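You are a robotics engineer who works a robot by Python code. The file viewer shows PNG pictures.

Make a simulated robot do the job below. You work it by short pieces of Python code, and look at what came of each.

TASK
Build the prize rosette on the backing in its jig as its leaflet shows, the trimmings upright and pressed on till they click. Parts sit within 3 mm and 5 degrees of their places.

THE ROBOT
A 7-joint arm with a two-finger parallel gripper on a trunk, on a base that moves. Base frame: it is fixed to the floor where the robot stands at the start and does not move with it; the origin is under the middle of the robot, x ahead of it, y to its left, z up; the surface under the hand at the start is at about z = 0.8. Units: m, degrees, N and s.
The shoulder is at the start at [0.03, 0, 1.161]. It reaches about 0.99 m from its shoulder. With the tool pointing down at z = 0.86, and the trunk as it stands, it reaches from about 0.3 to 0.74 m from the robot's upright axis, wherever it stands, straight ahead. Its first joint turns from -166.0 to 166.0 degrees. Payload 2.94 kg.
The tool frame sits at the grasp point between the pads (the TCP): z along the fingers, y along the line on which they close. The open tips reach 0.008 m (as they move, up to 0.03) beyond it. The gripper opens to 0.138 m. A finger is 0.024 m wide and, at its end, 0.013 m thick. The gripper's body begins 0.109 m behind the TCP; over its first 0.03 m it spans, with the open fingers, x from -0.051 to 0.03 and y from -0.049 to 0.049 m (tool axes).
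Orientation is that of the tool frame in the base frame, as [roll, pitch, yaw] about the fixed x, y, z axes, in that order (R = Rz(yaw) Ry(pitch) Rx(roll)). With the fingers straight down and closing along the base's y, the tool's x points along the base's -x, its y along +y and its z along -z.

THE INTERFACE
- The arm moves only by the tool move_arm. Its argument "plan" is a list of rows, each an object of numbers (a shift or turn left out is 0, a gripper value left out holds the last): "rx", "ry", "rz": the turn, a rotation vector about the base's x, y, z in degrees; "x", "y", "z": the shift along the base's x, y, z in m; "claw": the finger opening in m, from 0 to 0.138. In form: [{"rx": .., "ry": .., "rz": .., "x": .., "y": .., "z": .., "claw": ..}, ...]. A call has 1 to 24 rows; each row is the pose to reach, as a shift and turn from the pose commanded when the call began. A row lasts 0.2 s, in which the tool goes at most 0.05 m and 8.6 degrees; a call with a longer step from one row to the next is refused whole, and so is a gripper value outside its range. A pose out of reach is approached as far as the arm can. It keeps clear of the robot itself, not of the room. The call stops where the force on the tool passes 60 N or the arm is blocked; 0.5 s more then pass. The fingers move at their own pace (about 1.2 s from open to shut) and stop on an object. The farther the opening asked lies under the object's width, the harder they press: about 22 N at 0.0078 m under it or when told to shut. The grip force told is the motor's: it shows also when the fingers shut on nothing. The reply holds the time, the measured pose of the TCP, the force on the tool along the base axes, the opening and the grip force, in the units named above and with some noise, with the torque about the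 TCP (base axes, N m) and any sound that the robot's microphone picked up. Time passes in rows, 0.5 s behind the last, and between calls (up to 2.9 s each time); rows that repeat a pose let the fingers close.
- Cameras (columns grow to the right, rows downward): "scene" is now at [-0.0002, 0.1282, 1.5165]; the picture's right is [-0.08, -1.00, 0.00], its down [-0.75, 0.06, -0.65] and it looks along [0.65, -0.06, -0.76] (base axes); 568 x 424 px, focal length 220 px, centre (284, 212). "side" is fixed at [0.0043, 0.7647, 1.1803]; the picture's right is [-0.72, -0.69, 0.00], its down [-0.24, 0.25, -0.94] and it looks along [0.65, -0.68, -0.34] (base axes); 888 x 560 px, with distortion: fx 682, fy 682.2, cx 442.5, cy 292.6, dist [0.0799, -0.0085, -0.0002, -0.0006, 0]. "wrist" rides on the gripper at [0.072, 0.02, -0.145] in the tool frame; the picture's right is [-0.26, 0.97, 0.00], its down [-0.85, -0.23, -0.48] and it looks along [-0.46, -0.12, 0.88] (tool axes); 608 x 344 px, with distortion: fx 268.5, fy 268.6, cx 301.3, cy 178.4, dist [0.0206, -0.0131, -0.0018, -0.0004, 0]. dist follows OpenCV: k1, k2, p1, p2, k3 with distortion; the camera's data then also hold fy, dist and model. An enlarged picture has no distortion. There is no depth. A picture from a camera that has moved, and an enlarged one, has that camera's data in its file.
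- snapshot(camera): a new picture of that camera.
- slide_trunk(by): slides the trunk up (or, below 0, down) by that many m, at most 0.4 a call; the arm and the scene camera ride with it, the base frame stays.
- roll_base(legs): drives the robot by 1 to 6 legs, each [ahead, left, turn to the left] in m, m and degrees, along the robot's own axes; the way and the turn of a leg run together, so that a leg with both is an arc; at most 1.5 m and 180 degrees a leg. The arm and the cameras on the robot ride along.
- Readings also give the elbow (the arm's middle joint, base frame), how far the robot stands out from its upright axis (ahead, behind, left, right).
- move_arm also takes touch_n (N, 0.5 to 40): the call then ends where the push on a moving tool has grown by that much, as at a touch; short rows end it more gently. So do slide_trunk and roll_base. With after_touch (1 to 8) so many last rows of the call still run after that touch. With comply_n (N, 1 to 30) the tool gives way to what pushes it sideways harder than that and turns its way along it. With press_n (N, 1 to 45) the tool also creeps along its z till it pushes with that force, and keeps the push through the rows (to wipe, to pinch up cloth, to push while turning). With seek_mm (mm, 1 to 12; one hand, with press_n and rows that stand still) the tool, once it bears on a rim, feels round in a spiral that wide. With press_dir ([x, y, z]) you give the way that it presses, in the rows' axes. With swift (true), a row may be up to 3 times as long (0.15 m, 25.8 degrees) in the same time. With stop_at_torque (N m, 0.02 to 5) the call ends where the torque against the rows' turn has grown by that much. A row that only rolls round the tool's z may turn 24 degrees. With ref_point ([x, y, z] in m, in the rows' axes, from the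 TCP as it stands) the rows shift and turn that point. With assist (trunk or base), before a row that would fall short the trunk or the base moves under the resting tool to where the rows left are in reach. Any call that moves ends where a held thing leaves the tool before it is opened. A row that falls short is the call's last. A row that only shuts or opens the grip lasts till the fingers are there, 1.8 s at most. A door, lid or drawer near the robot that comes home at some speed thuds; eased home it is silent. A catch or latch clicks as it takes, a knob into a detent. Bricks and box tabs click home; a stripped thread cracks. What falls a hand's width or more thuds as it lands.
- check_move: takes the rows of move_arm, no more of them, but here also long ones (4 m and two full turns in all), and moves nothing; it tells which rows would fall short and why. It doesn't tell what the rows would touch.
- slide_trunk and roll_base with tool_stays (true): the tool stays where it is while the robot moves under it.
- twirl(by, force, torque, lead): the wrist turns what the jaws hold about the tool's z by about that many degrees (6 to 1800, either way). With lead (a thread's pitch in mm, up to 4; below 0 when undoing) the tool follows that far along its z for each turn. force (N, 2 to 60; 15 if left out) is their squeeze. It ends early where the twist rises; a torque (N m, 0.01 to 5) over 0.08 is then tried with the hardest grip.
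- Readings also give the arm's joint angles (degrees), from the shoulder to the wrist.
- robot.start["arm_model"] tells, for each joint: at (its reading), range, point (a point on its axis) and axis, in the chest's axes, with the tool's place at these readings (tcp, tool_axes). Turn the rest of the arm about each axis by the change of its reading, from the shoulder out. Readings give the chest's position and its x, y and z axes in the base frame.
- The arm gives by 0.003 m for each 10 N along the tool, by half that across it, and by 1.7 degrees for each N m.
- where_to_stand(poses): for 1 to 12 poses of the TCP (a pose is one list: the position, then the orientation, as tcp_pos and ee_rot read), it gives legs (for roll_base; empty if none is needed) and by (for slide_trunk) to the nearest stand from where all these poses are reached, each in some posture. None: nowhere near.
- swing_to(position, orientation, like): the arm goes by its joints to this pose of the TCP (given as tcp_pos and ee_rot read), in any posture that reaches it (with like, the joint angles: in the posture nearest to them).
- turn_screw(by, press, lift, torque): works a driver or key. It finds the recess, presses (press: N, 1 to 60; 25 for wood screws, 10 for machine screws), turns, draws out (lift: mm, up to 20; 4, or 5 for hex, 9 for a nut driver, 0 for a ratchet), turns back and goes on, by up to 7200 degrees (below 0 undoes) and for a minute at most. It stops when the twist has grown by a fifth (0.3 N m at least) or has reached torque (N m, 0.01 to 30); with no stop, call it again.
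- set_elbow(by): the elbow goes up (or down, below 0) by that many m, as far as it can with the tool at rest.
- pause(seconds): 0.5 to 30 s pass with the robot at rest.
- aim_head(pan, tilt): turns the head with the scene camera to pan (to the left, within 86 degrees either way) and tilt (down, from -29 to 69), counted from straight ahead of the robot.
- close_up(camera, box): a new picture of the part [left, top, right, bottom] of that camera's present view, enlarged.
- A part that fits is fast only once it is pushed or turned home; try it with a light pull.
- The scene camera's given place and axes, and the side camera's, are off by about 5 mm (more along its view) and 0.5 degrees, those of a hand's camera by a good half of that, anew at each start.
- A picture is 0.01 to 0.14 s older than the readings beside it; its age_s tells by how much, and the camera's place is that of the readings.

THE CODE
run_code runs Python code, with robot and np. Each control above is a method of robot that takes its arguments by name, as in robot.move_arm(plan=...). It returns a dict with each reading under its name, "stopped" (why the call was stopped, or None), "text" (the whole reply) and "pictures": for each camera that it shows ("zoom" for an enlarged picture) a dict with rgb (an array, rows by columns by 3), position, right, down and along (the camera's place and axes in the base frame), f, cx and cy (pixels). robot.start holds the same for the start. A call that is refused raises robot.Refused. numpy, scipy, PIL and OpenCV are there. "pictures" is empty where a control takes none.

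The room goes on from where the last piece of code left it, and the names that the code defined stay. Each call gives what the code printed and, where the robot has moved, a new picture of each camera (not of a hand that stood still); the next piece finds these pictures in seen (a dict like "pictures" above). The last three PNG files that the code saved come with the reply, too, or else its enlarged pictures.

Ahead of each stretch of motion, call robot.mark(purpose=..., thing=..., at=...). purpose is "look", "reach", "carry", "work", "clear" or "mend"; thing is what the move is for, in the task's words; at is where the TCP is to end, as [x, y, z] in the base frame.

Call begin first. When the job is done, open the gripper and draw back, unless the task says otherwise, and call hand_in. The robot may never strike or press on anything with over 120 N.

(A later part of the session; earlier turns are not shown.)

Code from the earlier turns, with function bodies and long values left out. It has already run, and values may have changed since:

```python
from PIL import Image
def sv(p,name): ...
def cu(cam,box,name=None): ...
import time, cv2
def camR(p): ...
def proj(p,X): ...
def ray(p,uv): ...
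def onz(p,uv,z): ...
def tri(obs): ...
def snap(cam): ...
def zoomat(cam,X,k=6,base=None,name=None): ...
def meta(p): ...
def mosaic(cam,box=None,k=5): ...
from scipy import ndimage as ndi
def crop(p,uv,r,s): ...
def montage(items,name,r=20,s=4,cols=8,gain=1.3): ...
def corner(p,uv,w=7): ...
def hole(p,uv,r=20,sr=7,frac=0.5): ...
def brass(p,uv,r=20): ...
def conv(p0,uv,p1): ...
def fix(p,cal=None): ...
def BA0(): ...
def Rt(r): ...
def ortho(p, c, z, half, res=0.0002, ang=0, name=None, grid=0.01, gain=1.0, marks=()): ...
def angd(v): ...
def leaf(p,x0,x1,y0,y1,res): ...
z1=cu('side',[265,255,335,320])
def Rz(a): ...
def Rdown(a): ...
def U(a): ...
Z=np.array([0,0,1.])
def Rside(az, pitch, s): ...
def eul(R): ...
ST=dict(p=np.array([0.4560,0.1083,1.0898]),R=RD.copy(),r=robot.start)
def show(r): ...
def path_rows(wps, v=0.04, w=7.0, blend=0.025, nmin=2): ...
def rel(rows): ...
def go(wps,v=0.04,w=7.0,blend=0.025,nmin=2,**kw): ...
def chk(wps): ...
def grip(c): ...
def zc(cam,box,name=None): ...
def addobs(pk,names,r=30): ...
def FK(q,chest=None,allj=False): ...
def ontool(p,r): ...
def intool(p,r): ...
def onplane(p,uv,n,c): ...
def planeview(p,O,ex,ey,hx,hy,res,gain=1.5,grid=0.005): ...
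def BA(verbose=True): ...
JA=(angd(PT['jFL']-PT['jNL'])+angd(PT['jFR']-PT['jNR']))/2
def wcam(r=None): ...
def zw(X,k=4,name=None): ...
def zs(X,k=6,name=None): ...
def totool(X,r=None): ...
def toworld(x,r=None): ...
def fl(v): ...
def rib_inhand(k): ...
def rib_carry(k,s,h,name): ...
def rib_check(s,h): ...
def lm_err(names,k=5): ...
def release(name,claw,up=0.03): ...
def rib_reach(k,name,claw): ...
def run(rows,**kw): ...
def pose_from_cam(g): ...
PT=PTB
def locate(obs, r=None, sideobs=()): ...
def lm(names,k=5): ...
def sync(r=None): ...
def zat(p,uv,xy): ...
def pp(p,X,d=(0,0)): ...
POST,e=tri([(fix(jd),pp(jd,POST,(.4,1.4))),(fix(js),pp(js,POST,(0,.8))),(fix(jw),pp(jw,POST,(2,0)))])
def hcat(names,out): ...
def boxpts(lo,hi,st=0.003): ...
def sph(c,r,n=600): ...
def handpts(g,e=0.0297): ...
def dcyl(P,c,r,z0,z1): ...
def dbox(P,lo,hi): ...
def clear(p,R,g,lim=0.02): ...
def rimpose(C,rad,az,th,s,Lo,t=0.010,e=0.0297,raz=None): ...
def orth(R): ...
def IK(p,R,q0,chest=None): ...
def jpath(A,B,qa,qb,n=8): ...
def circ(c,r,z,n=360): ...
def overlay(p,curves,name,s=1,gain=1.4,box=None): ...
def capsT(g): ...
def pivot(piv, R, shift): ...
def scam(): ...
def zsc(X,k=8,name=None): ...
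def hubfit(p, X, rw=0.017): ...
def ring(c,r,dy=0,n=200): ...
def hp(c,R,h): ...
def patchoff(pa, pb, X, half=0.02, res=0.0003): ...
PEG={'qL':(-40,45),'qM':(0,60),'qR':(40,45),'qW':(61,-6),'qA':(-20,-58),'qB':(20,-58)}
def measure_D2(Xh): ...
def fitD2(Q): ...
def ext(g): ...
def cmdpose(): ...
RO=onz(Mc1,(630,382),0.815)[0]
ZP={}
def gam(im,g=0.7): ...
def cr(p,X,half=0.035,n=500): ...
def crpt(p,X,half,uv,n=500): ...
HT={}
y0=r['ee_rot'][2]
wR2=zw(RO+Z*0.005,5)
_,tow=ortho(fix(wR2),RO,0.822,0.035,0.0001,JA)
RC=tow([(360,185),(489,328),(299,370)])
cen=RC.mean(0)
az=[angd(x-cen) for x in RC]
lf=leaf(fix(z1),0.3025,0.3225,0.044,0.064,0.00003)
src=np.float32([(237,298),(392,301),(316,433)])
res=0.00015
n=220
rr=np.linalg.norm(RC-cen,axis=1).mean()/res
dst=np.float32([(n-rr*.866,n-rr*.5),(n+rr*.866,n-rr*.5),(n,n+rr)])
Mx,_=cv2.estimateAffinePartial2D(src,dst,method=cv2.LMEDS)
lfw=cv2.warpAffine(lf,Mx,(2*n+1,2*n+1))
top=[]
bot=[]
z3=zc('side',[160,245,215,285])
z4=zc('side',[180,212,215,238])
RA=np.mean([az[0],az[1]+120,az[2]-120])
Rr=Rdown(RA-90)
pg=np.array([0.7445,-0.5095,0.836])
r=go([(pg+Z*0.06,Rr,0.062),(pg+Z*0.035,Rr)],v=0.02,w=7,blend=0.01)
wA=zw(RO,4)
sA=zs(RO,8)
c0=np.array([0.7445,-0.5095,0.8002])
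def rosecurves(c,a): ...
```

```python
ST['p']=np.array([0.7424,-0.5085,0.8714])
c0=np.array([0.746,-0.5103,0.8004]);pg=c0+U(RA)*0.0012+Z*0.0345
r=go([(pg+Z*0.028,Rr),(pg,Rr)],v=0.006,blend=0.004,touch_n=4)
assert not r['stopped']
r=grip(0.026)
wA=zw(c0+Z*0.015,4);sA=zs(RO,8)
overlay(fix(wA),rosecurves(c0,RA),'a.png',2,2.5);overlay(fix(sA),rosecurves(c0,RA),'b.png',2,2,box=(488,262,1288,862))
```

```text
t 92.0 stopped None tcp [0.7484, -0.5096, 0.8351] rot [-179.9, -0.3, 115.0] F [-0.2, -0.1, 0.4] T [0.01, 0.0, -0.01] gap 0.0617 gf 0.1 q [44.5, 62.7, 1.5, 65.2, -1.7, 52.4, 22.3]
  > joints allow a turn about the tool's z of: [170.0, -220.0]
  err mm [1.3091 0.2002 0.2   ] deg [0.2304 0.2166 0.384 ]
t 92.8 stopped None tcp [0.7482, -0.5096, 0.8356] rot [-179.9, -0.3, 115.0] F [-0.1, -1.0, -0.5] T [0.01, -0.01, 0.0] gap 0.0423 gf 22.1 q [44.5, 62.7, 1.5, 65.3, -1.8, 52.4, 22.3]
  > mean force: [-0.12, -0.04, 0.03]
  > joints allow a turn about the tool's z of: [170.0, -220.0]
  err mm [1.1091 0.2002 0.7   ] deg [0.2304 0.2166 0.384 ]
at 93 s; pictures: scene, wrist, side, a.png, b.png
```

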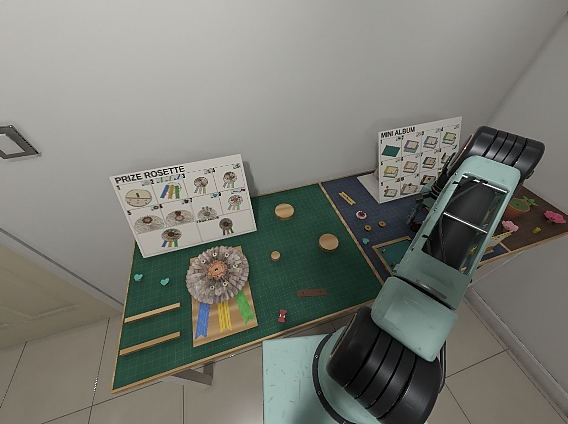

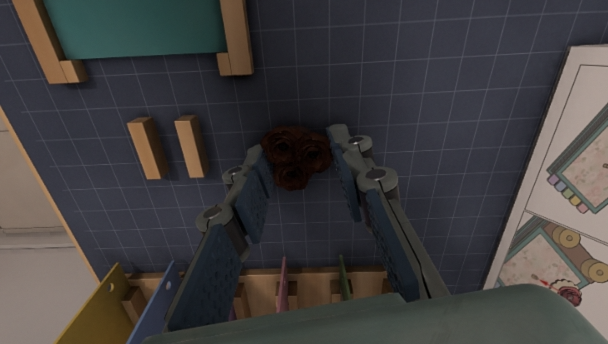

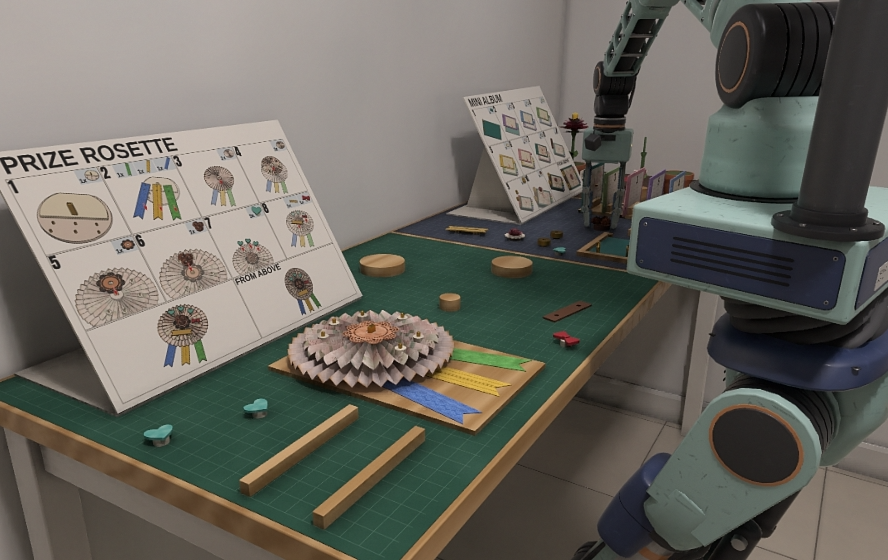

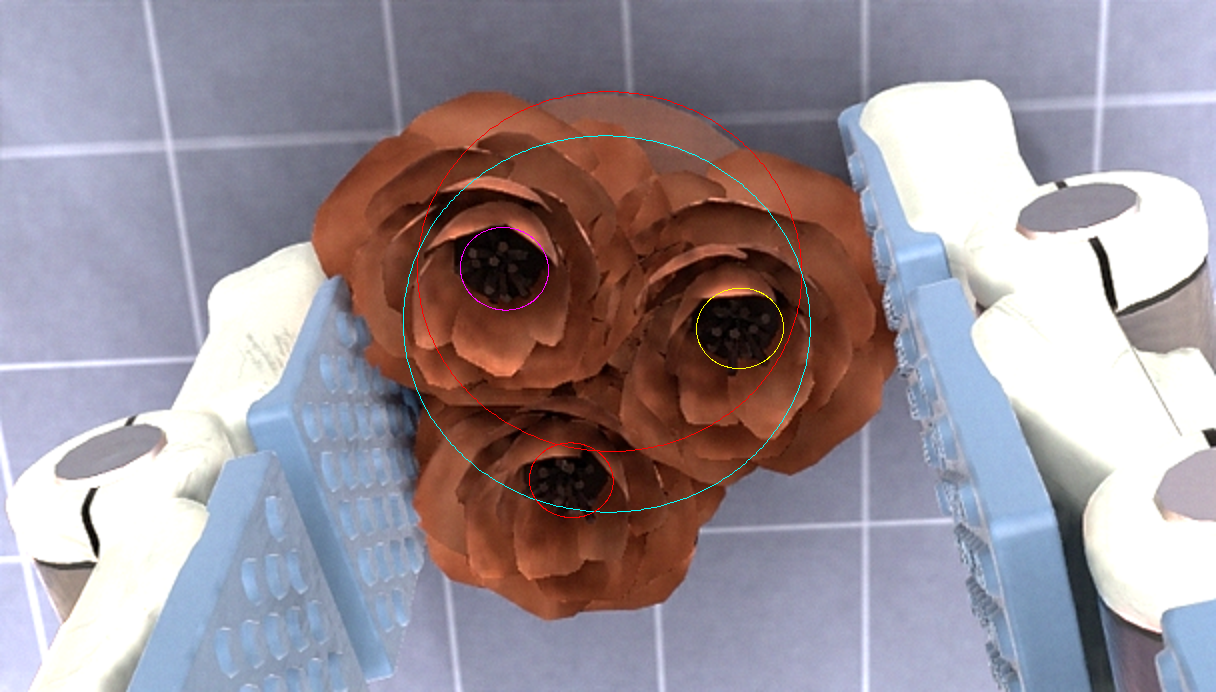

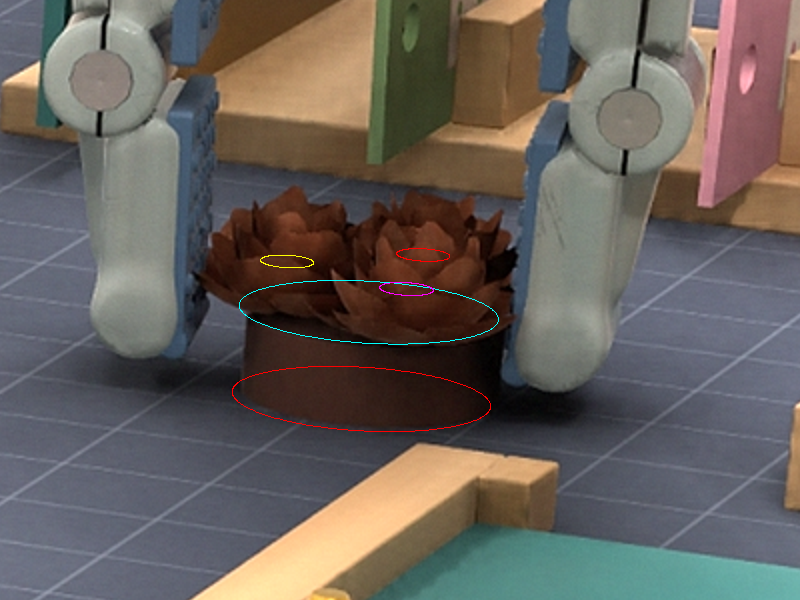

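```python
hRo=totool(c0)+[0,-0.0001,0];print(hRo)
yaw0=RA-90;yaw1=JA+90-0.3;R1=Rdown(yaw1);tp=hp(POST+Z*0.006,R1,hRo)[0];p0=ST['p'].copy()
def lerp(a,b,t): return a+(b-a)*t
a=np.r_[p0[:2],0.90];b=np.r_[tp[:2],0.915]
wps=[(a,Rdown(yaw0+10)),(lerp(a,b,.5)+Z*0.01,Rdown((yaw0+yaw1+6)/2)),(b,Rdown(yaw1-4)),(tp,R1)]
rows=path_rows(wps,v=0.04,w=8.4,blend=0.025);print(len(rows))
assert len(rows)<=24 and 'every row' in chk(rows)['text']
robot.mark(purpose='carry',thing='rose cluster',at=fl(tp-Z*0.015))
r=run(rows)
Xb=toworld(hRo,cmdpose());wA=zw(Xb+Z*0.015,4);sA=zs(Xb,8)
overlay(fix(wA),rosecurves(toworld(hRo),r['ee_rot'][2]-90.4),'a.png',2,2.5);overlay(fix(sA),rosecurves(Xb,JA+180)+[np.array([POST-Z*.01,POST])],'b.png',1.5,1.6)
```

```text
[ 0.0001 -0.0023  0.0352]
24
every row is in reach
t 98.1 stopped None tcp [0.6152, 0.2506, 0.8891] rot [-180.0, 0.0, -77.4] F [0.7, -0.7, -0.7] T [-0.01, 0.0, -0.01] gap 0.0423 gf 21.9 q [-13.0, 43.3, 40.7, 111.0, -42.1, 41.8, -23.5]
  > joints allow a turn about the tool's z of: [280.0, -170.0]
  err mm [ 0.707  -0.2351  1.4527] deg [ 0.     -0.      0.3736]
at 98 s; pictures: scene, wrist, side, a.png, b.png
```

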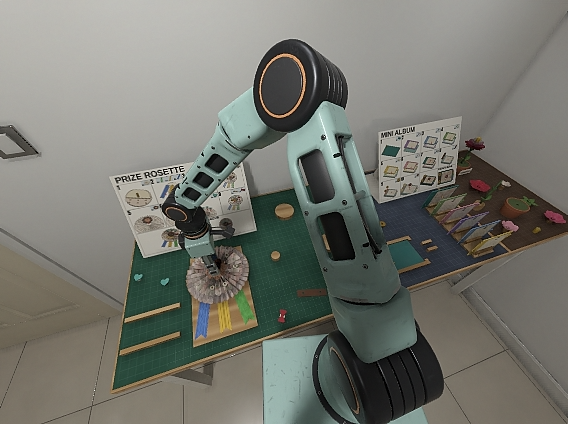

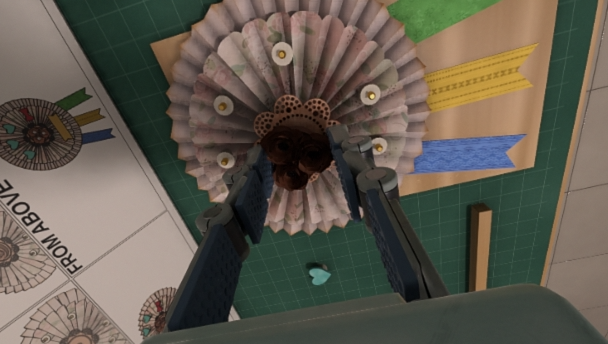

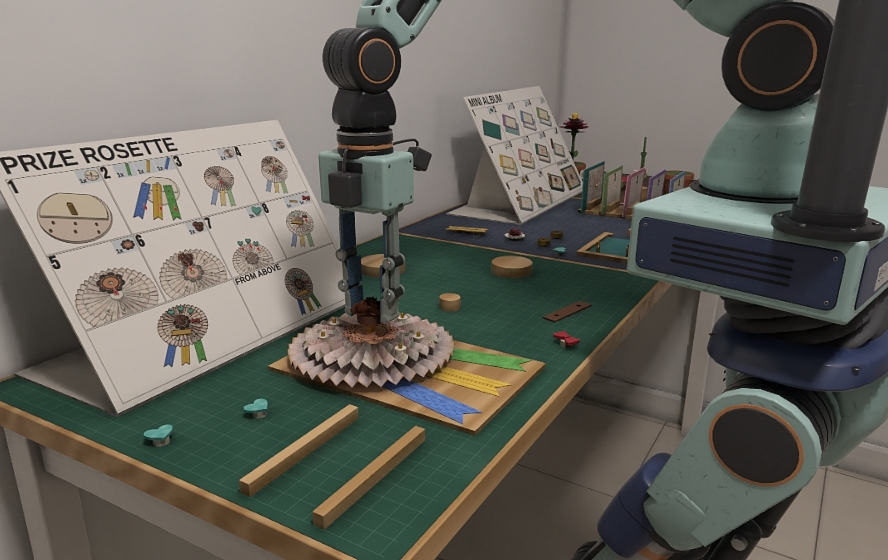

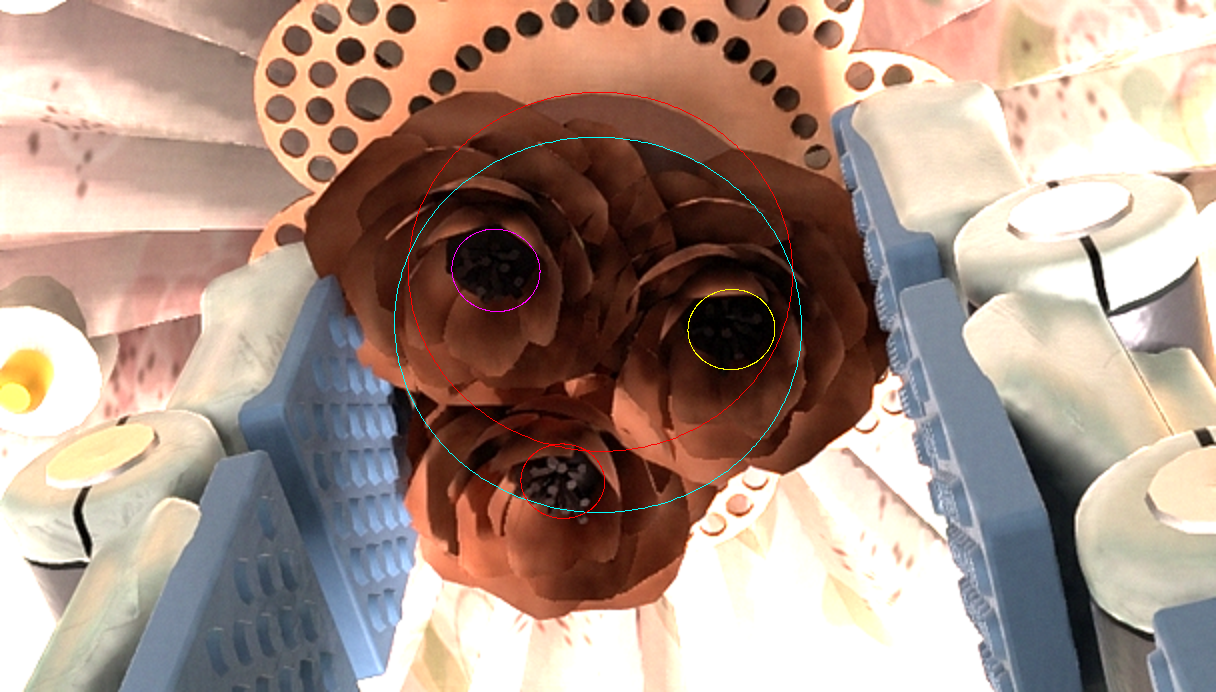

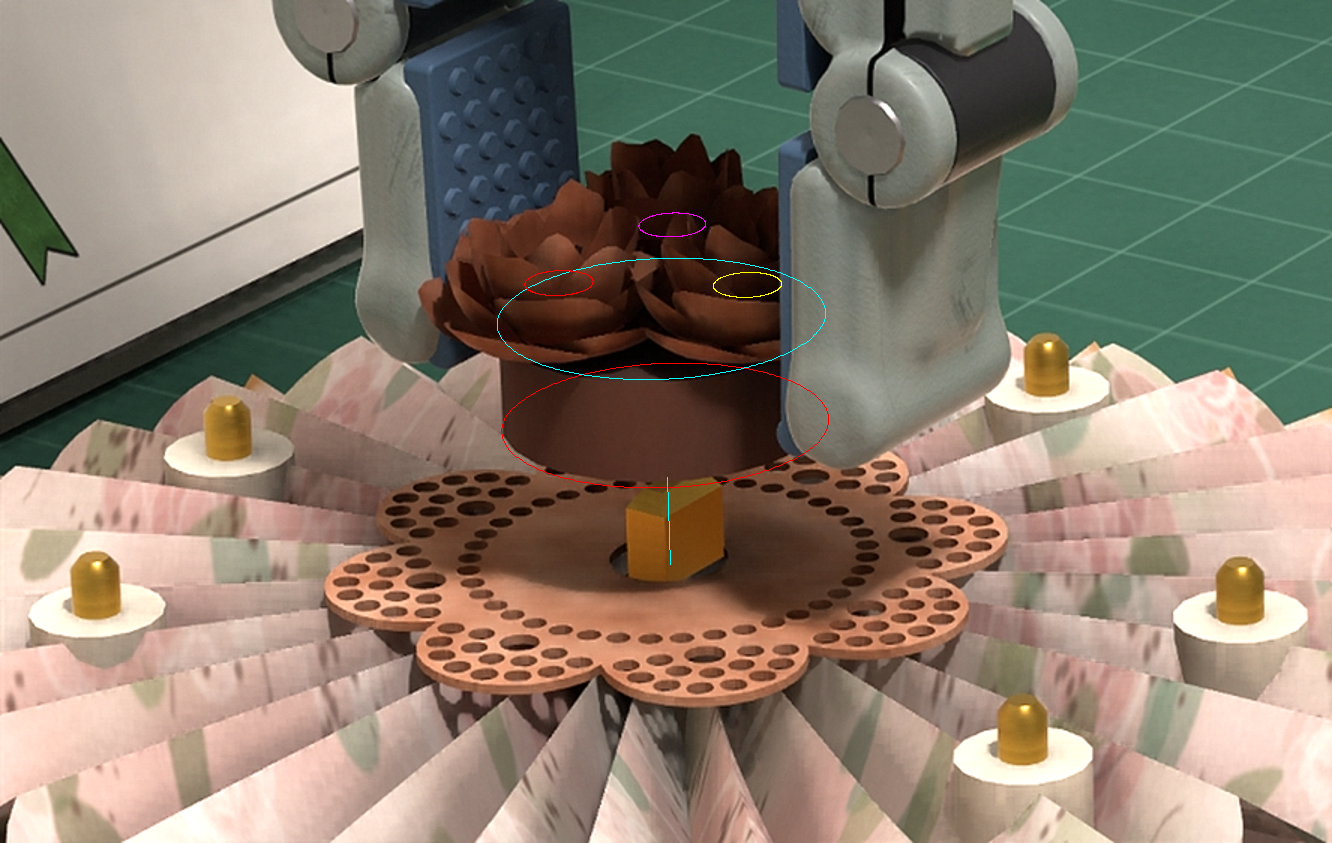

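```python
ob=lm(['qW','qR','qM','qB']);q=locate(ob,cmdpose());print((toworld(hRo,q)-POST)*1000,q)
montage([(str(i),p,uv) for i,(p,uv,X) in enumerate(ob)],'a.png',r=60,s=2.5,gain=1.2)
for p,uv,X in ob: print(pp(ontool(p,q),X)-uv)
Xb=toworld(hRo,q);overlay(fix(sA),rosecurves(Xb,JA+180)[:2]+[np.array([POST-Z*.01,POST])]+[PT[k][None] for k in PEG],'b.png',1.5,1.6)
```

```text
locate: shift mm [ 0.3718 -0.82    1.1864] deg [-0.0342 -0.0339  0.2634] maxres 2.3
[ 0.3909 -0.8304  7.1876] {'tcp_pos': array([0.6149, 0.25  , 0.8888]), 'ee_rot': [np.float64(-179.9741708286883), np.float64(-0.04071520028643675), np.float64(-77.51023497824015)]}
[-0.6813 -0.1183]
[-0.2853  0.8377]
[0.344  0.0544]
[ 0.5432 -0.8104]
at 98 s; pictures: a.png, b.png
```

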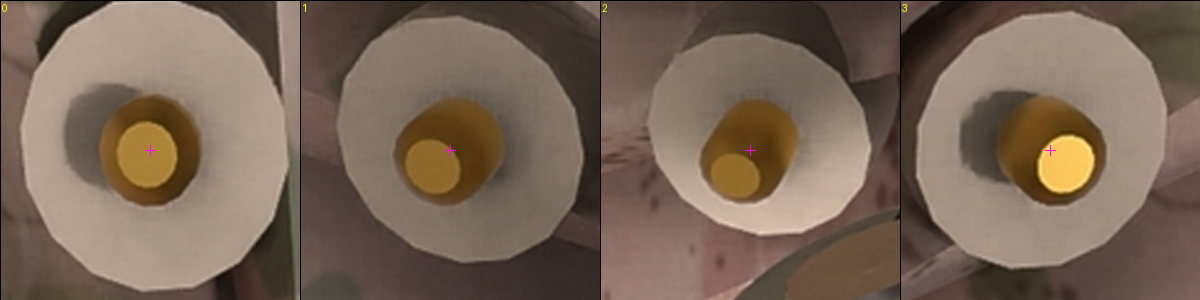

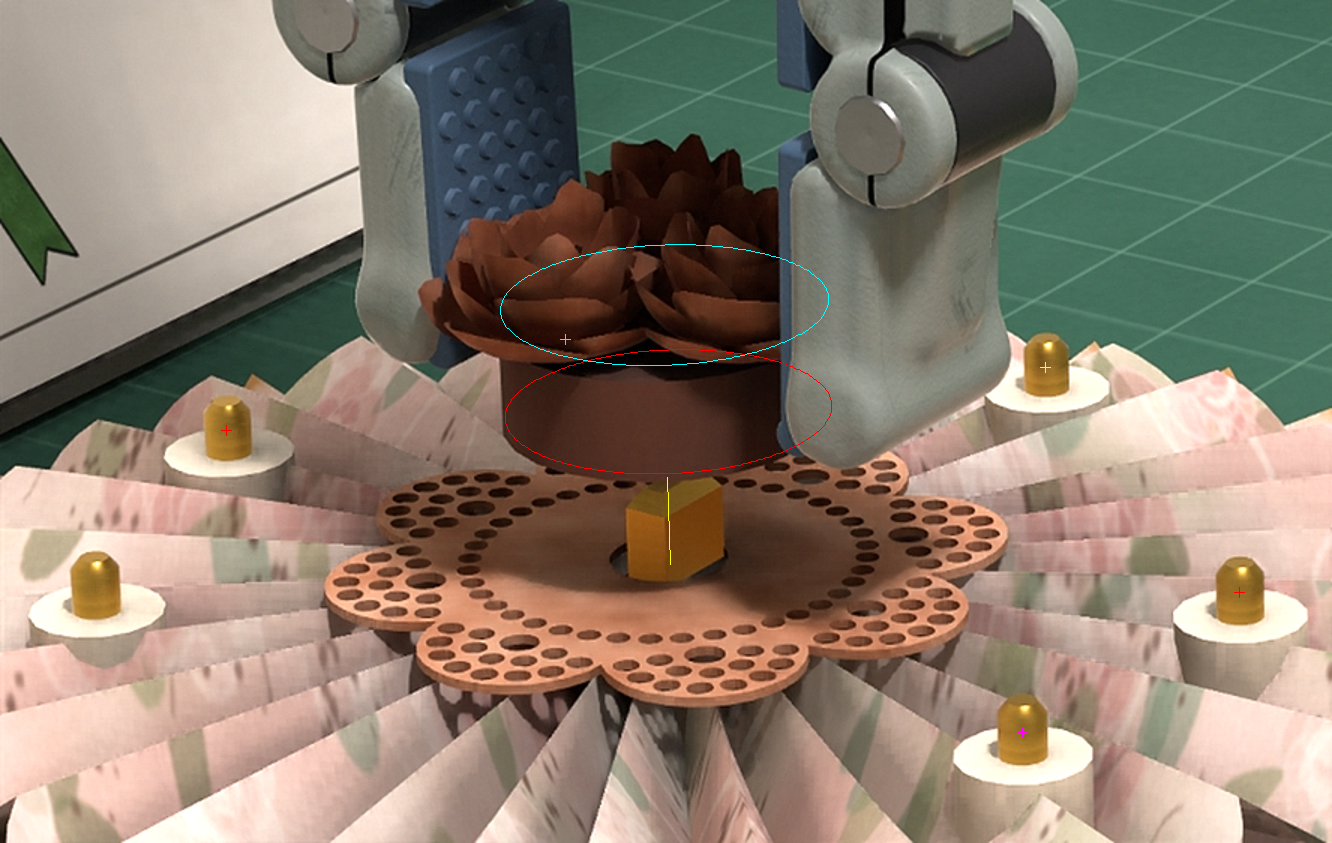

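```python
POST=POST+np.array([-0.00055,-0.00018,0]);hRo=hRo+[-0.00025,0,0.0006]
d=np.array([-0.0009,0.00035,0]);z0=ST['p'][2];print(z0)
r=go([(ST['p']+d-Z*0.003,R1),(ST['p']+d-Z*0.017,R1)],v=0.003,blend=0.001,touch_n=5)
print('down',z0-ST['p'][2]);sA=zs(POST,8,'b.png')
```

```text
0.8876472879674602
t 100.6 stopped stopped in row 9: the force on the tool changed by as much as was asked; the commanded pose now lies on the row's line, as far along as the tool got tcp [0.6139, 0.2505, 0.8741] rot [-179.7, -0.1, -77.5] F [-1.2, 0.7, -0.2] T [0.02, -0.04, -0.02] gap 0.0423 gf 22.0 q [-14.6, 44.5, 38.8, 111.3, -43.8, 39.9, -21.8]
  > joints allow a turn about the tool's z of: [280.0, -170.0]
  > heard: snap
  > stopped in row 9: the force on the tool changed by as much as was asked; the commanded pose now lies on the row's line, as far along as the tool got
  err mm [ 0.307  -0.6851  0.    ] deg [-0.0334 -0.3145  0.2738]
down 0.013547287967460186
at 101 s; pictures: scene, wrist, side, b.png
```

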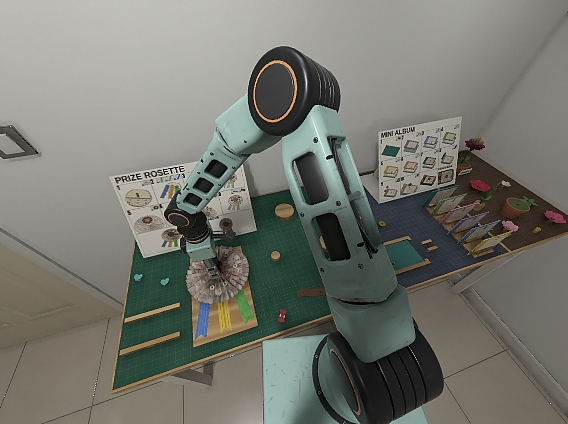

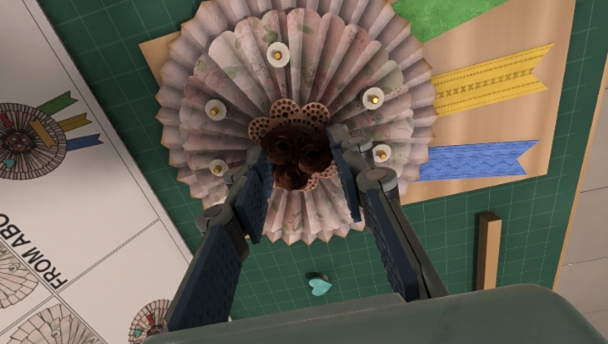

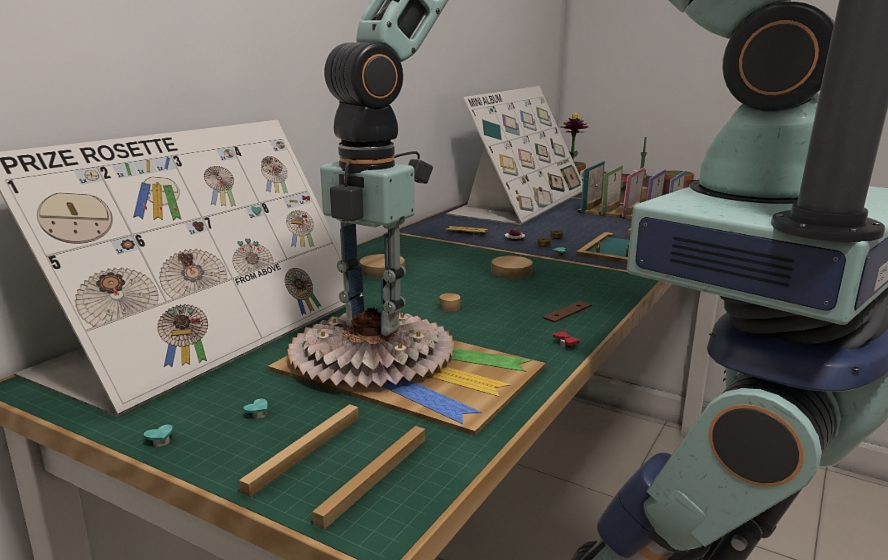

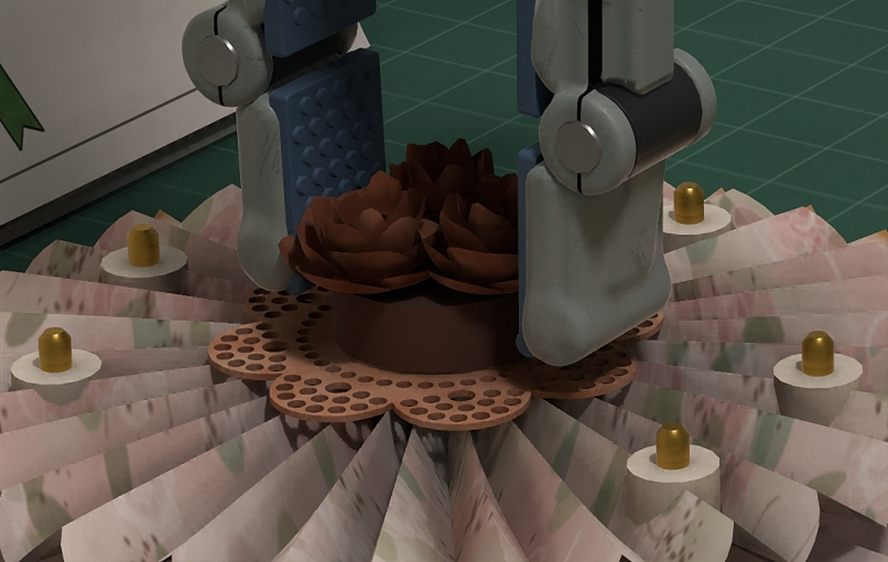

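```python
ps=ST['p'].copy()
robot.mark(purpose='work',thing='rose cluster',at=fl(ps))
r=run([(ps-Z*d,R1,None) for d in (0.001,0.002,0.003)])
sA=zs(POST,8,'a.png')
r=run([(ps+Z*d,R1,None) for d in (-0.0015,0,0.001)])
sB=zs(POST,8,'b.png')
```

```text
t 101.2 stopped None tcp [0.6139, 0.2505, 0.874] rot [-179.7, -0.1, -77.5] F [-0.9, -2.0, 8.3] T [-0.02, 0.0, 0.02] gap 0.0423 gf 21.9 q [-14.7, 44.6, 38.8, 111.2, -43.8, 39.8, -21.8]
  > joints allow a turn about the tool's z of: [280.0, -170.0]
  err mm [ 0.307  -0.6851  2.9   ] deg [-0.0334 -0.3145  0.2738]
t 102.1 stopped None tcp [0.614, 0.2504, 0.8749] rot [-179.8, -0.1, -77.5] F [-0.2, 0.0, -1.2] T [0.04, 0.01, -0.01] gap 0.0423 gf 22.1 q [-14.4, 44.5, 38.9, 111.2, -43.6, 40.0, -22.1]
  > joints allow a turn about the tool's z of: [280.0, -170.0]
  err mm [ 0.407  -0.7851 -0.2   ] deg [-0.0549 -0.2168  0.2738]
at 102 s; pictures: scene, wrist, side, a.png, b.png
```

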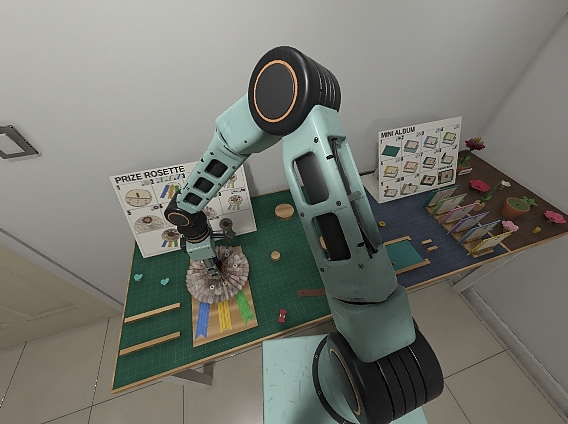

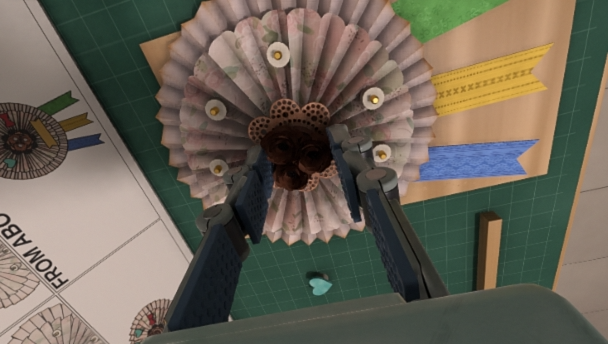

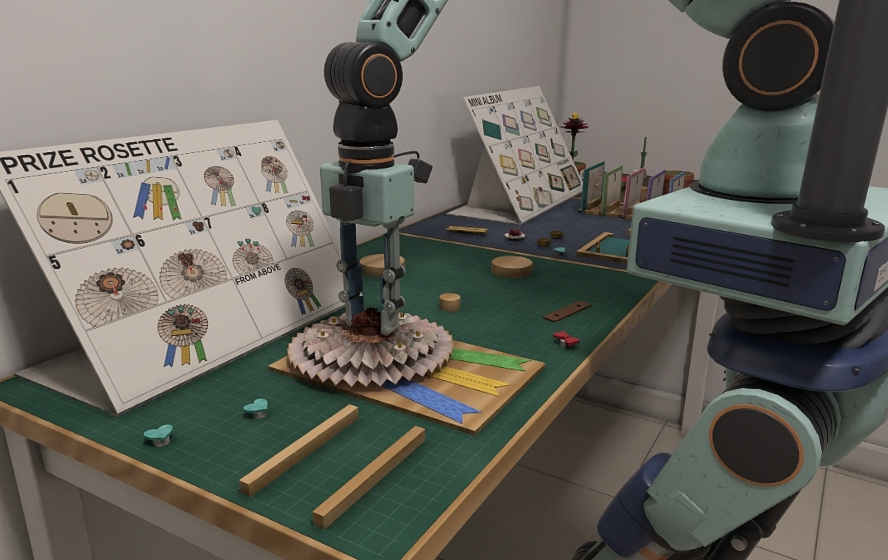

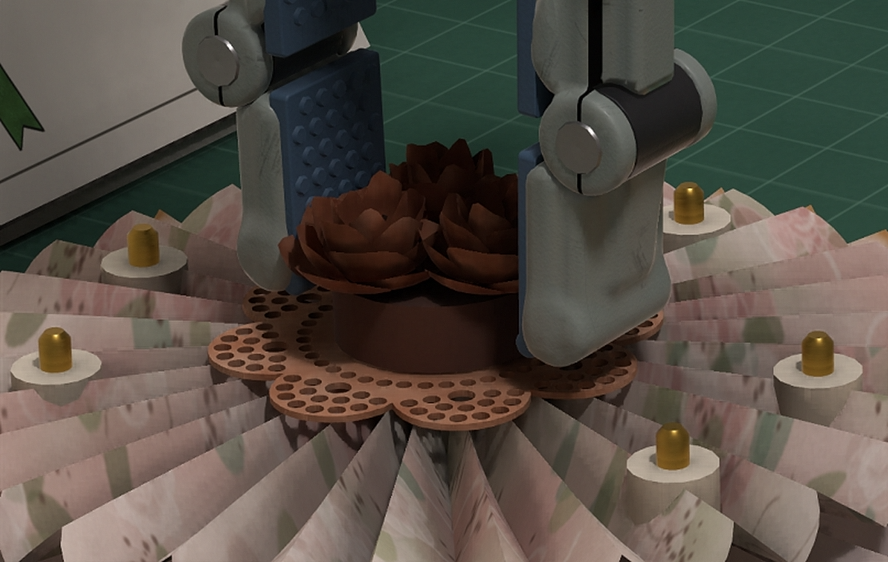

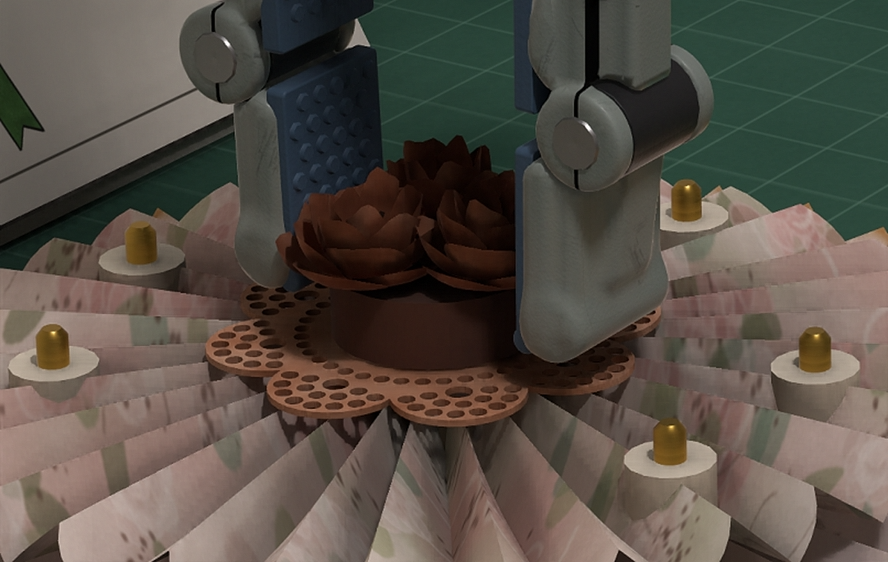

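```python
r=run([(ps,R1,None)])
release('rose cluster',0.056)
def heart_outline(c,a,z,n=80):
    t=np.linspace(0,2*np.pi,n);x=16*np.sin(t)**3*0.00085;y=(13*np.cos(t)-5*np.cos(2*t)-2*np.cos(3*t)-np.cos(4*t))*0.00085
    return np.r_[c[:2],z]+np.outer(y,U(a))-np.outer(x,U(a+90))
def heart_reach(k,name,via=()):
    H=HT[k];c=H['tip']+U(H['ang'])*0.012;R=Rdown(H['ang']+90-0.25);pg=np.r_[c[:2],0.8335]
    robot.mark(purpose='reach',thing=name,at=fl(pg))
    rows=path_rows([(ST['p']+Z*0.045,ST['R'])]+list(via)+[(np.r_[pg[:2],0.895],R,0.036),(pg+Z*0.016,R)],v=0.04,w=8.3,blend=0.022)
    assert 'every row' in chk(rows[:24])['text'];print(len(rows))
    run(rows);return pg,R
pg,Rh=heart_reach('H2','heart')
H=HT['H2'];c=H['tip']+U(H['ang'])*0.012
wA=zw(c,5)
cur=[circ(c,.0075,0.8),circ(c,.0075,.807),np.array([H['tip'],H['notch']])]
overlay(fix(wA),cur,'a.png',2,1.6)
overlay(fix(ZP['H2'][0]),cur,'t1.png',2,1.6,box=(588,262,1188,862));overlay(fix(ZP['H2'][1]),cur,'t2.png',6,1.6,box=(1404,972,2004,1572));hcat(['t1.png','t2.png'],'b.png')
```

```text
t 102.6 stopped None tcp [0.6142, 0.251, 0.8724] rot [-179.7, -0.1, -77.5] F [-1.3, 0.0, -0.2] T [0.0, -0.03, 0.0] gap 0.0423 gf 21.8 q [-14.6, 44.6, 38.8, 111.2, -43.7, 39.9, -21.9]
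  > joints allow a turn about the tool's z of: [280.0, -170.0]
  err mm [ 0.607  -0.1851 -1.7   ] deg [-0.0334 -0.3145  0.2738]
t 103.1 stopped None tcp [0.6143, 0.251, 0.8724] rot [-179.7, -0.1, -77.5] F [0.0, -0.2, -0.1] T [-0.02, -0.01, 0.02] gap 0.056 gf 0.2 q [-14.6, 44.5, 38.8, 111.2, -43.8, 39.8, -21.9]
  > mean force: [-0.36, 0.1, 0.13]
  > joints allow a turn about the tool's z of: [280.0, -170.0]
  err mm [ 0.707  -0.1851 -1.7   ] deg [-0.0334 -0.3145  0.2738]
every row is in reach
10
t 105.4 stopped None tcp [0.5999, 0.4259, 0.847] rot [-180.0, 0.0, -77.5] F [-1.5, -0.3, -1.0] T [-0.03, 0.01, -0.02] gap 0.0358 gf 0.1 q [-35.2, 61.5, 38.1, 79.8, -42.6, 53.3, -18.1]
  > joints allow a turn about the tool's z of: [250.0, -160.0]
  err mm [-0.4282  0.0802 -2.5   ] deg [ 0.     -0.      0.0655]
at 105 s; pictures: scene, wrist, side, a.png, b.png
```

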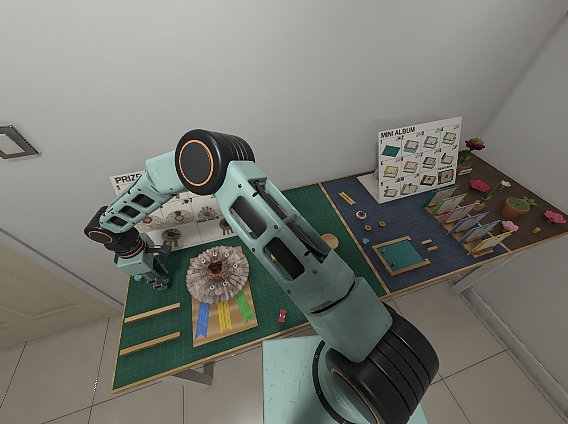

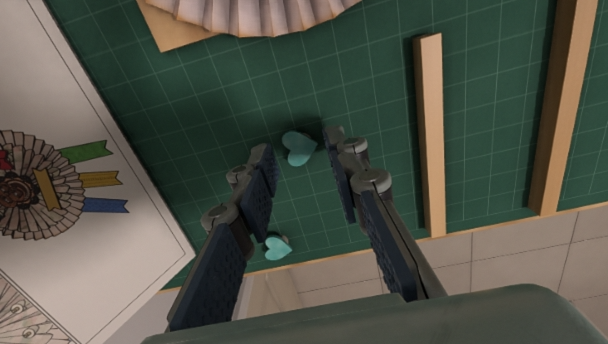

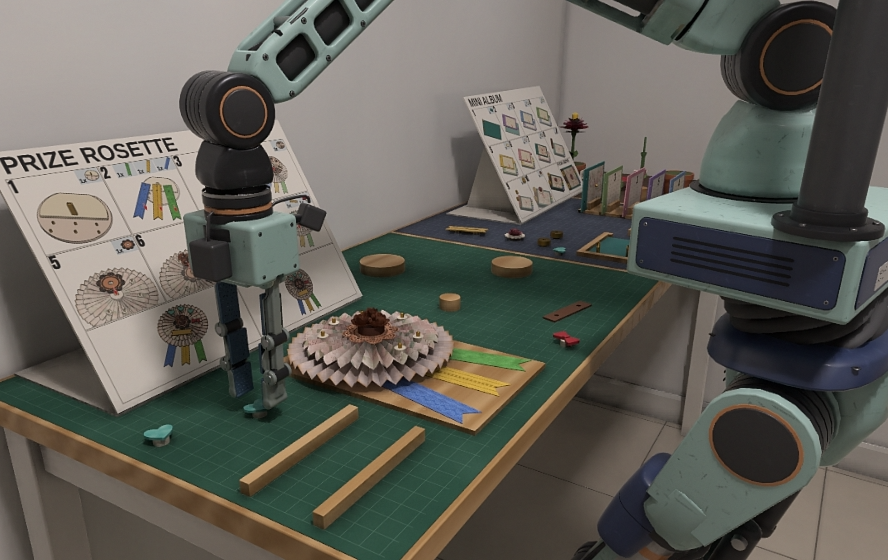

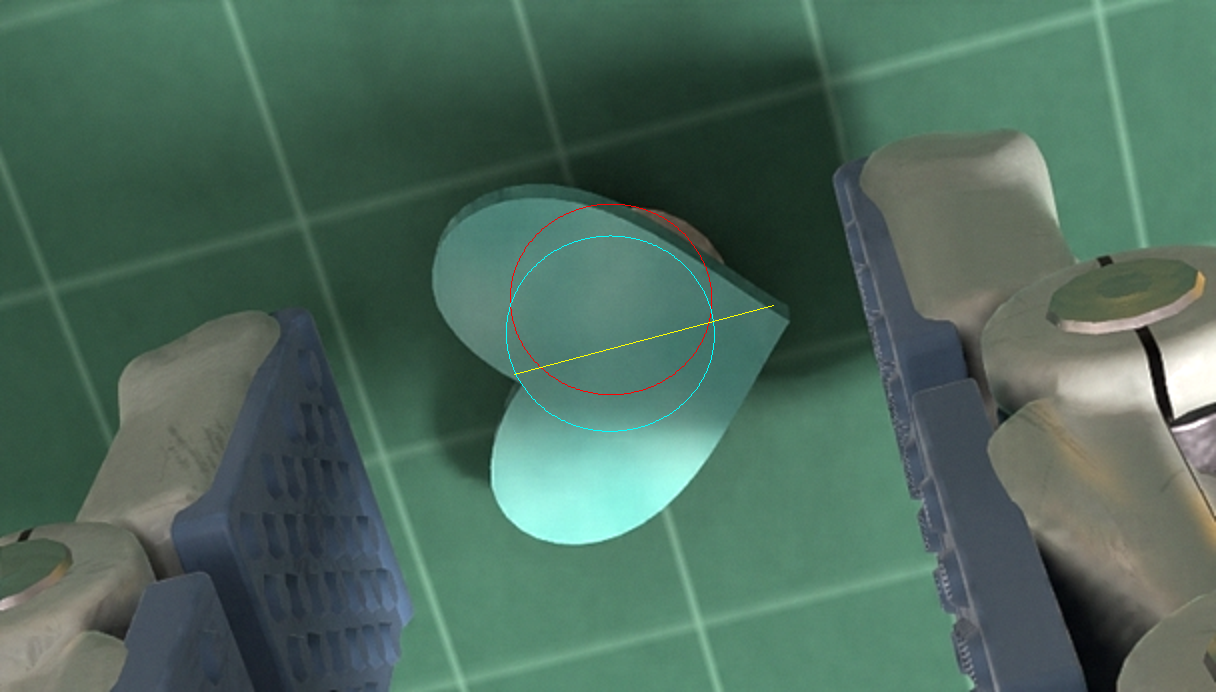

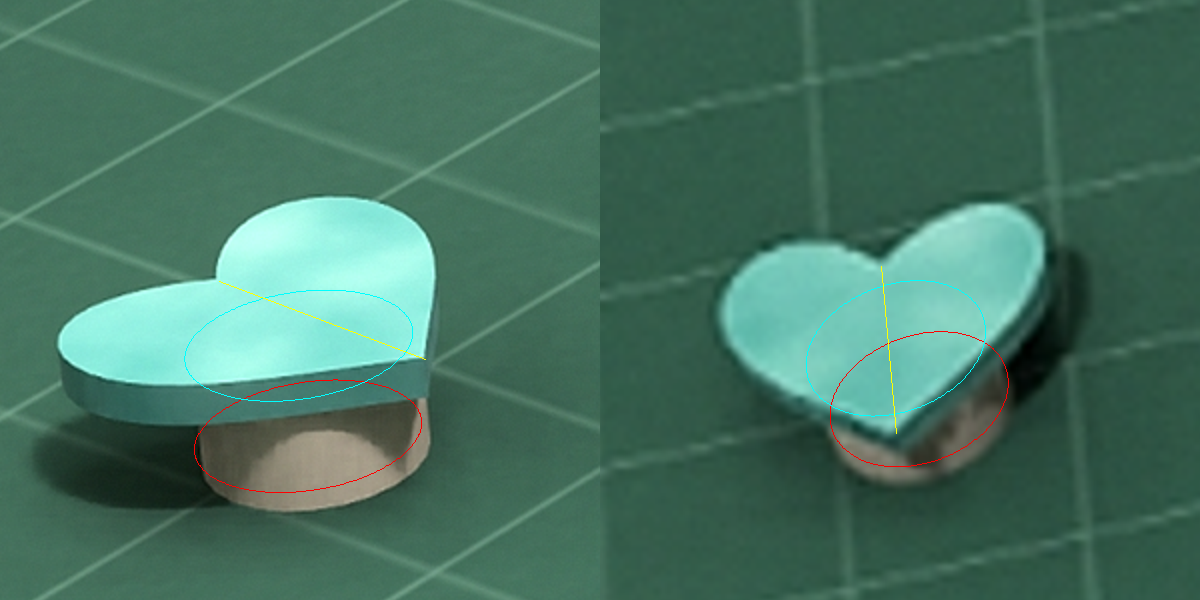

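```python
ST['p']=ST['p']-Z*0.0013
wH1=zw(HT['H1']['tip'],6)
pg=pg+np.array([-0.0005,0.0006,-0.0005])
r=go([(pg,Rh)],v=0.006,touch_n=4)
assert not r['stopped']
r=grip(0.014)
wA=zw(c,5,'a.png');sA=zs(c,8,'b.png')
```

```text
t 106.8 stopped None tcp [0.6002, 0.4262, 0.8327] rot [-179.9, 0.1, -77.5] F [-0.1, -0.4, -0.3] T [0.02, 0.0, 0.0] gap 0.0358 gf 0.0 q [-35.7, 62.8, 37.3, 79.6, -43.2, 52.0, -17.8]
  > joints allow a turn about the tool's z of: [250.0, -160.0]
  err mm [ 0.3718 -0.2198 -0.3   ] deg [ 0.1192 -0.0761  0.0654]
t 107.5 stopped None tcp [0.6002, 0.4262, 0.8326] rot [-179.9, 0.1, -77.5] F [1.1, -0.2, 0.3] T [-0.02, 0.02, 0.01] gap 0.024 gf 19.0 q [-35.7, 62.8, 37.3, 79.6, -43.2, 52.0, -17.8]
  > mean force: [0.11, -0.04, -0.02]
  > joints allow a turn about the tool's z of: [250.0, -160.0]
  err mm [ 0.3718 -0.2198 -0.4   ] deg [ 0.1192 -0.0761  0.0654]
at 108 s; pictures: scene, wrist, side, a.png, b.png
```

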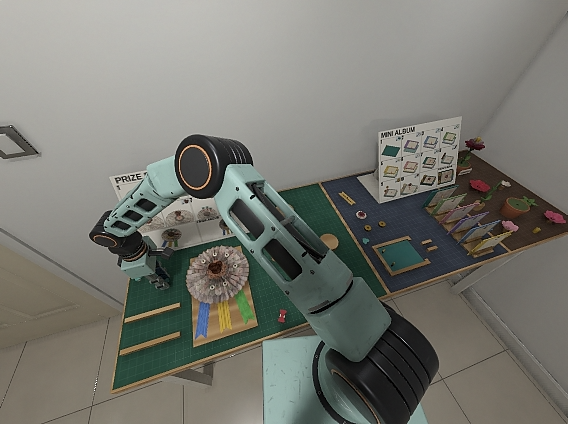

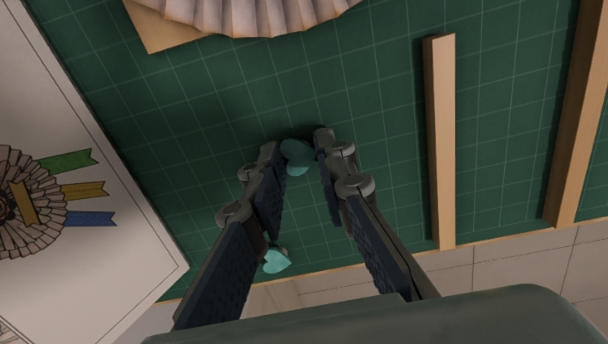

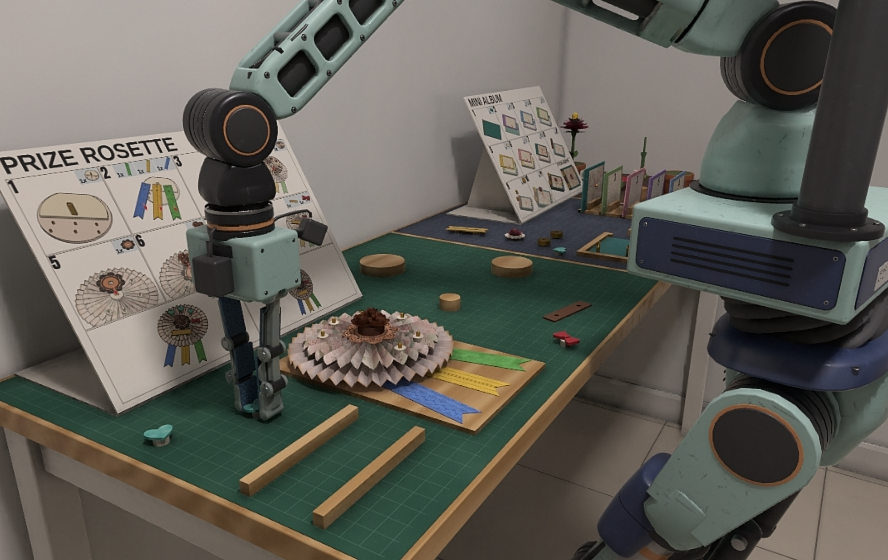

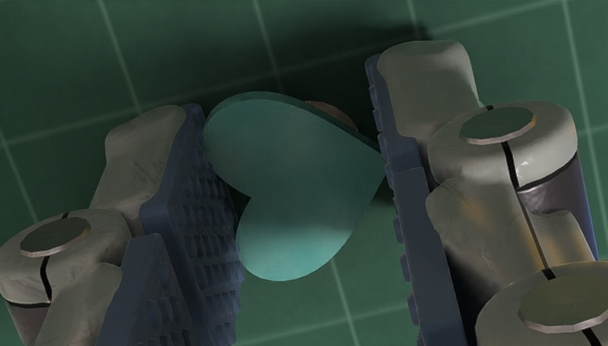

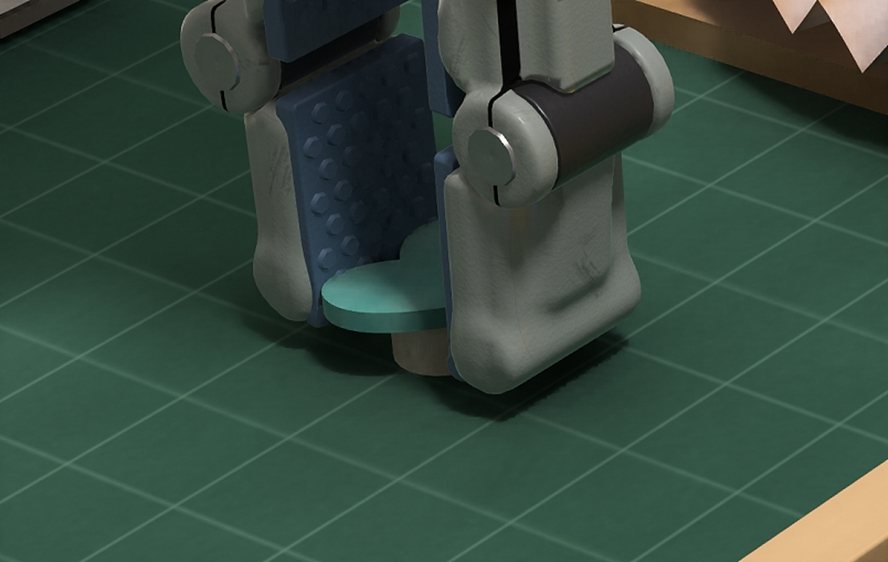

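```python
N,e=tri([(fix(wA),(253,197)),(fix(sA),(400,259))]);nT=totool(N);print(N,e,nT)
wT=intool(fix(wA),ST['r']);tT=onplane(wT,(387,163),(0,0,1),nT[2])[0];print('tip',tT,np.linalg.norm(tT-nT),np.degrees(np.arctan2(tT[0]-nT[0],tT[1]-nT[1])))
hH=nT+(tT-nT)/np.linalg.norm(tT-nT)*0.0085+[0,0,0.011];print(hH)
ZPEG=0.8424
def carry_to(peg,h,name,R=None,via=(),zc_=0.908,first=None):
    R=R1 if R is None else R;tp=hp(np.r_[peg[:2],ZPEG+0.004],R,h)[0]
    robot.mark(purpose='carry',thing=name,at=fl(tp-Z*0.0105))
    rows=path_rows([(np.r_[ST['p'][:2],zc_-0.01],ST['R'] if first is None else first)]+list(via)+[(np.r_[tp[:2],zc_+0.004],R),(tp,R)],v=0.036,w=8.3,blend=0.018)
    assert 'every row' in chk(rows[:24])['text'];print(len(rows));return run(rows)
r=carry_to(PT['qM'],hH,'heart')
Xb=toworld(hH,cmdpose());wA=zw(Xb+Z*0.011,5,'a.png');sA=zs(Xb,8)
overlay(fix(sA),[circ(Xb,.0075,Xb[2])]+[PT[k][None] for k in PEG],'b.png',1.5,1.6)
```

```text
[0.6071 0.4283 0.8111] [0.3330636009540368, 0.33306360095390086] [-0.0005 -0.0071  0.0215]
tip [-0.0007  0.0111  0.0215] 0.018226320146403806 -0.5620762973413092
[-0.0006  0.0014  0.0325]
every row is in reach
11
t 110.2 stopped None tcp [0.6769, 0.2629, 0.8787] rot [-180.0, -0.1, -77.4] F [0.7, 0.2, 0.4] T [-0.01, 0.0, -0.03] gap 0.024 gf 19.4 q [-13.0, 49.7, 39.1, 99.3, -41.8, 46.5, -30.3]
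  > joints allow a turn about the tool's z of: [280.0, -160.0]
  err mm [ 0.4053 -1.1002 -0.2383] deg [-0.0977 -0.0215  0.3736]
at 110 s; pictures: scene, wrist, side, a.png, b.png
```

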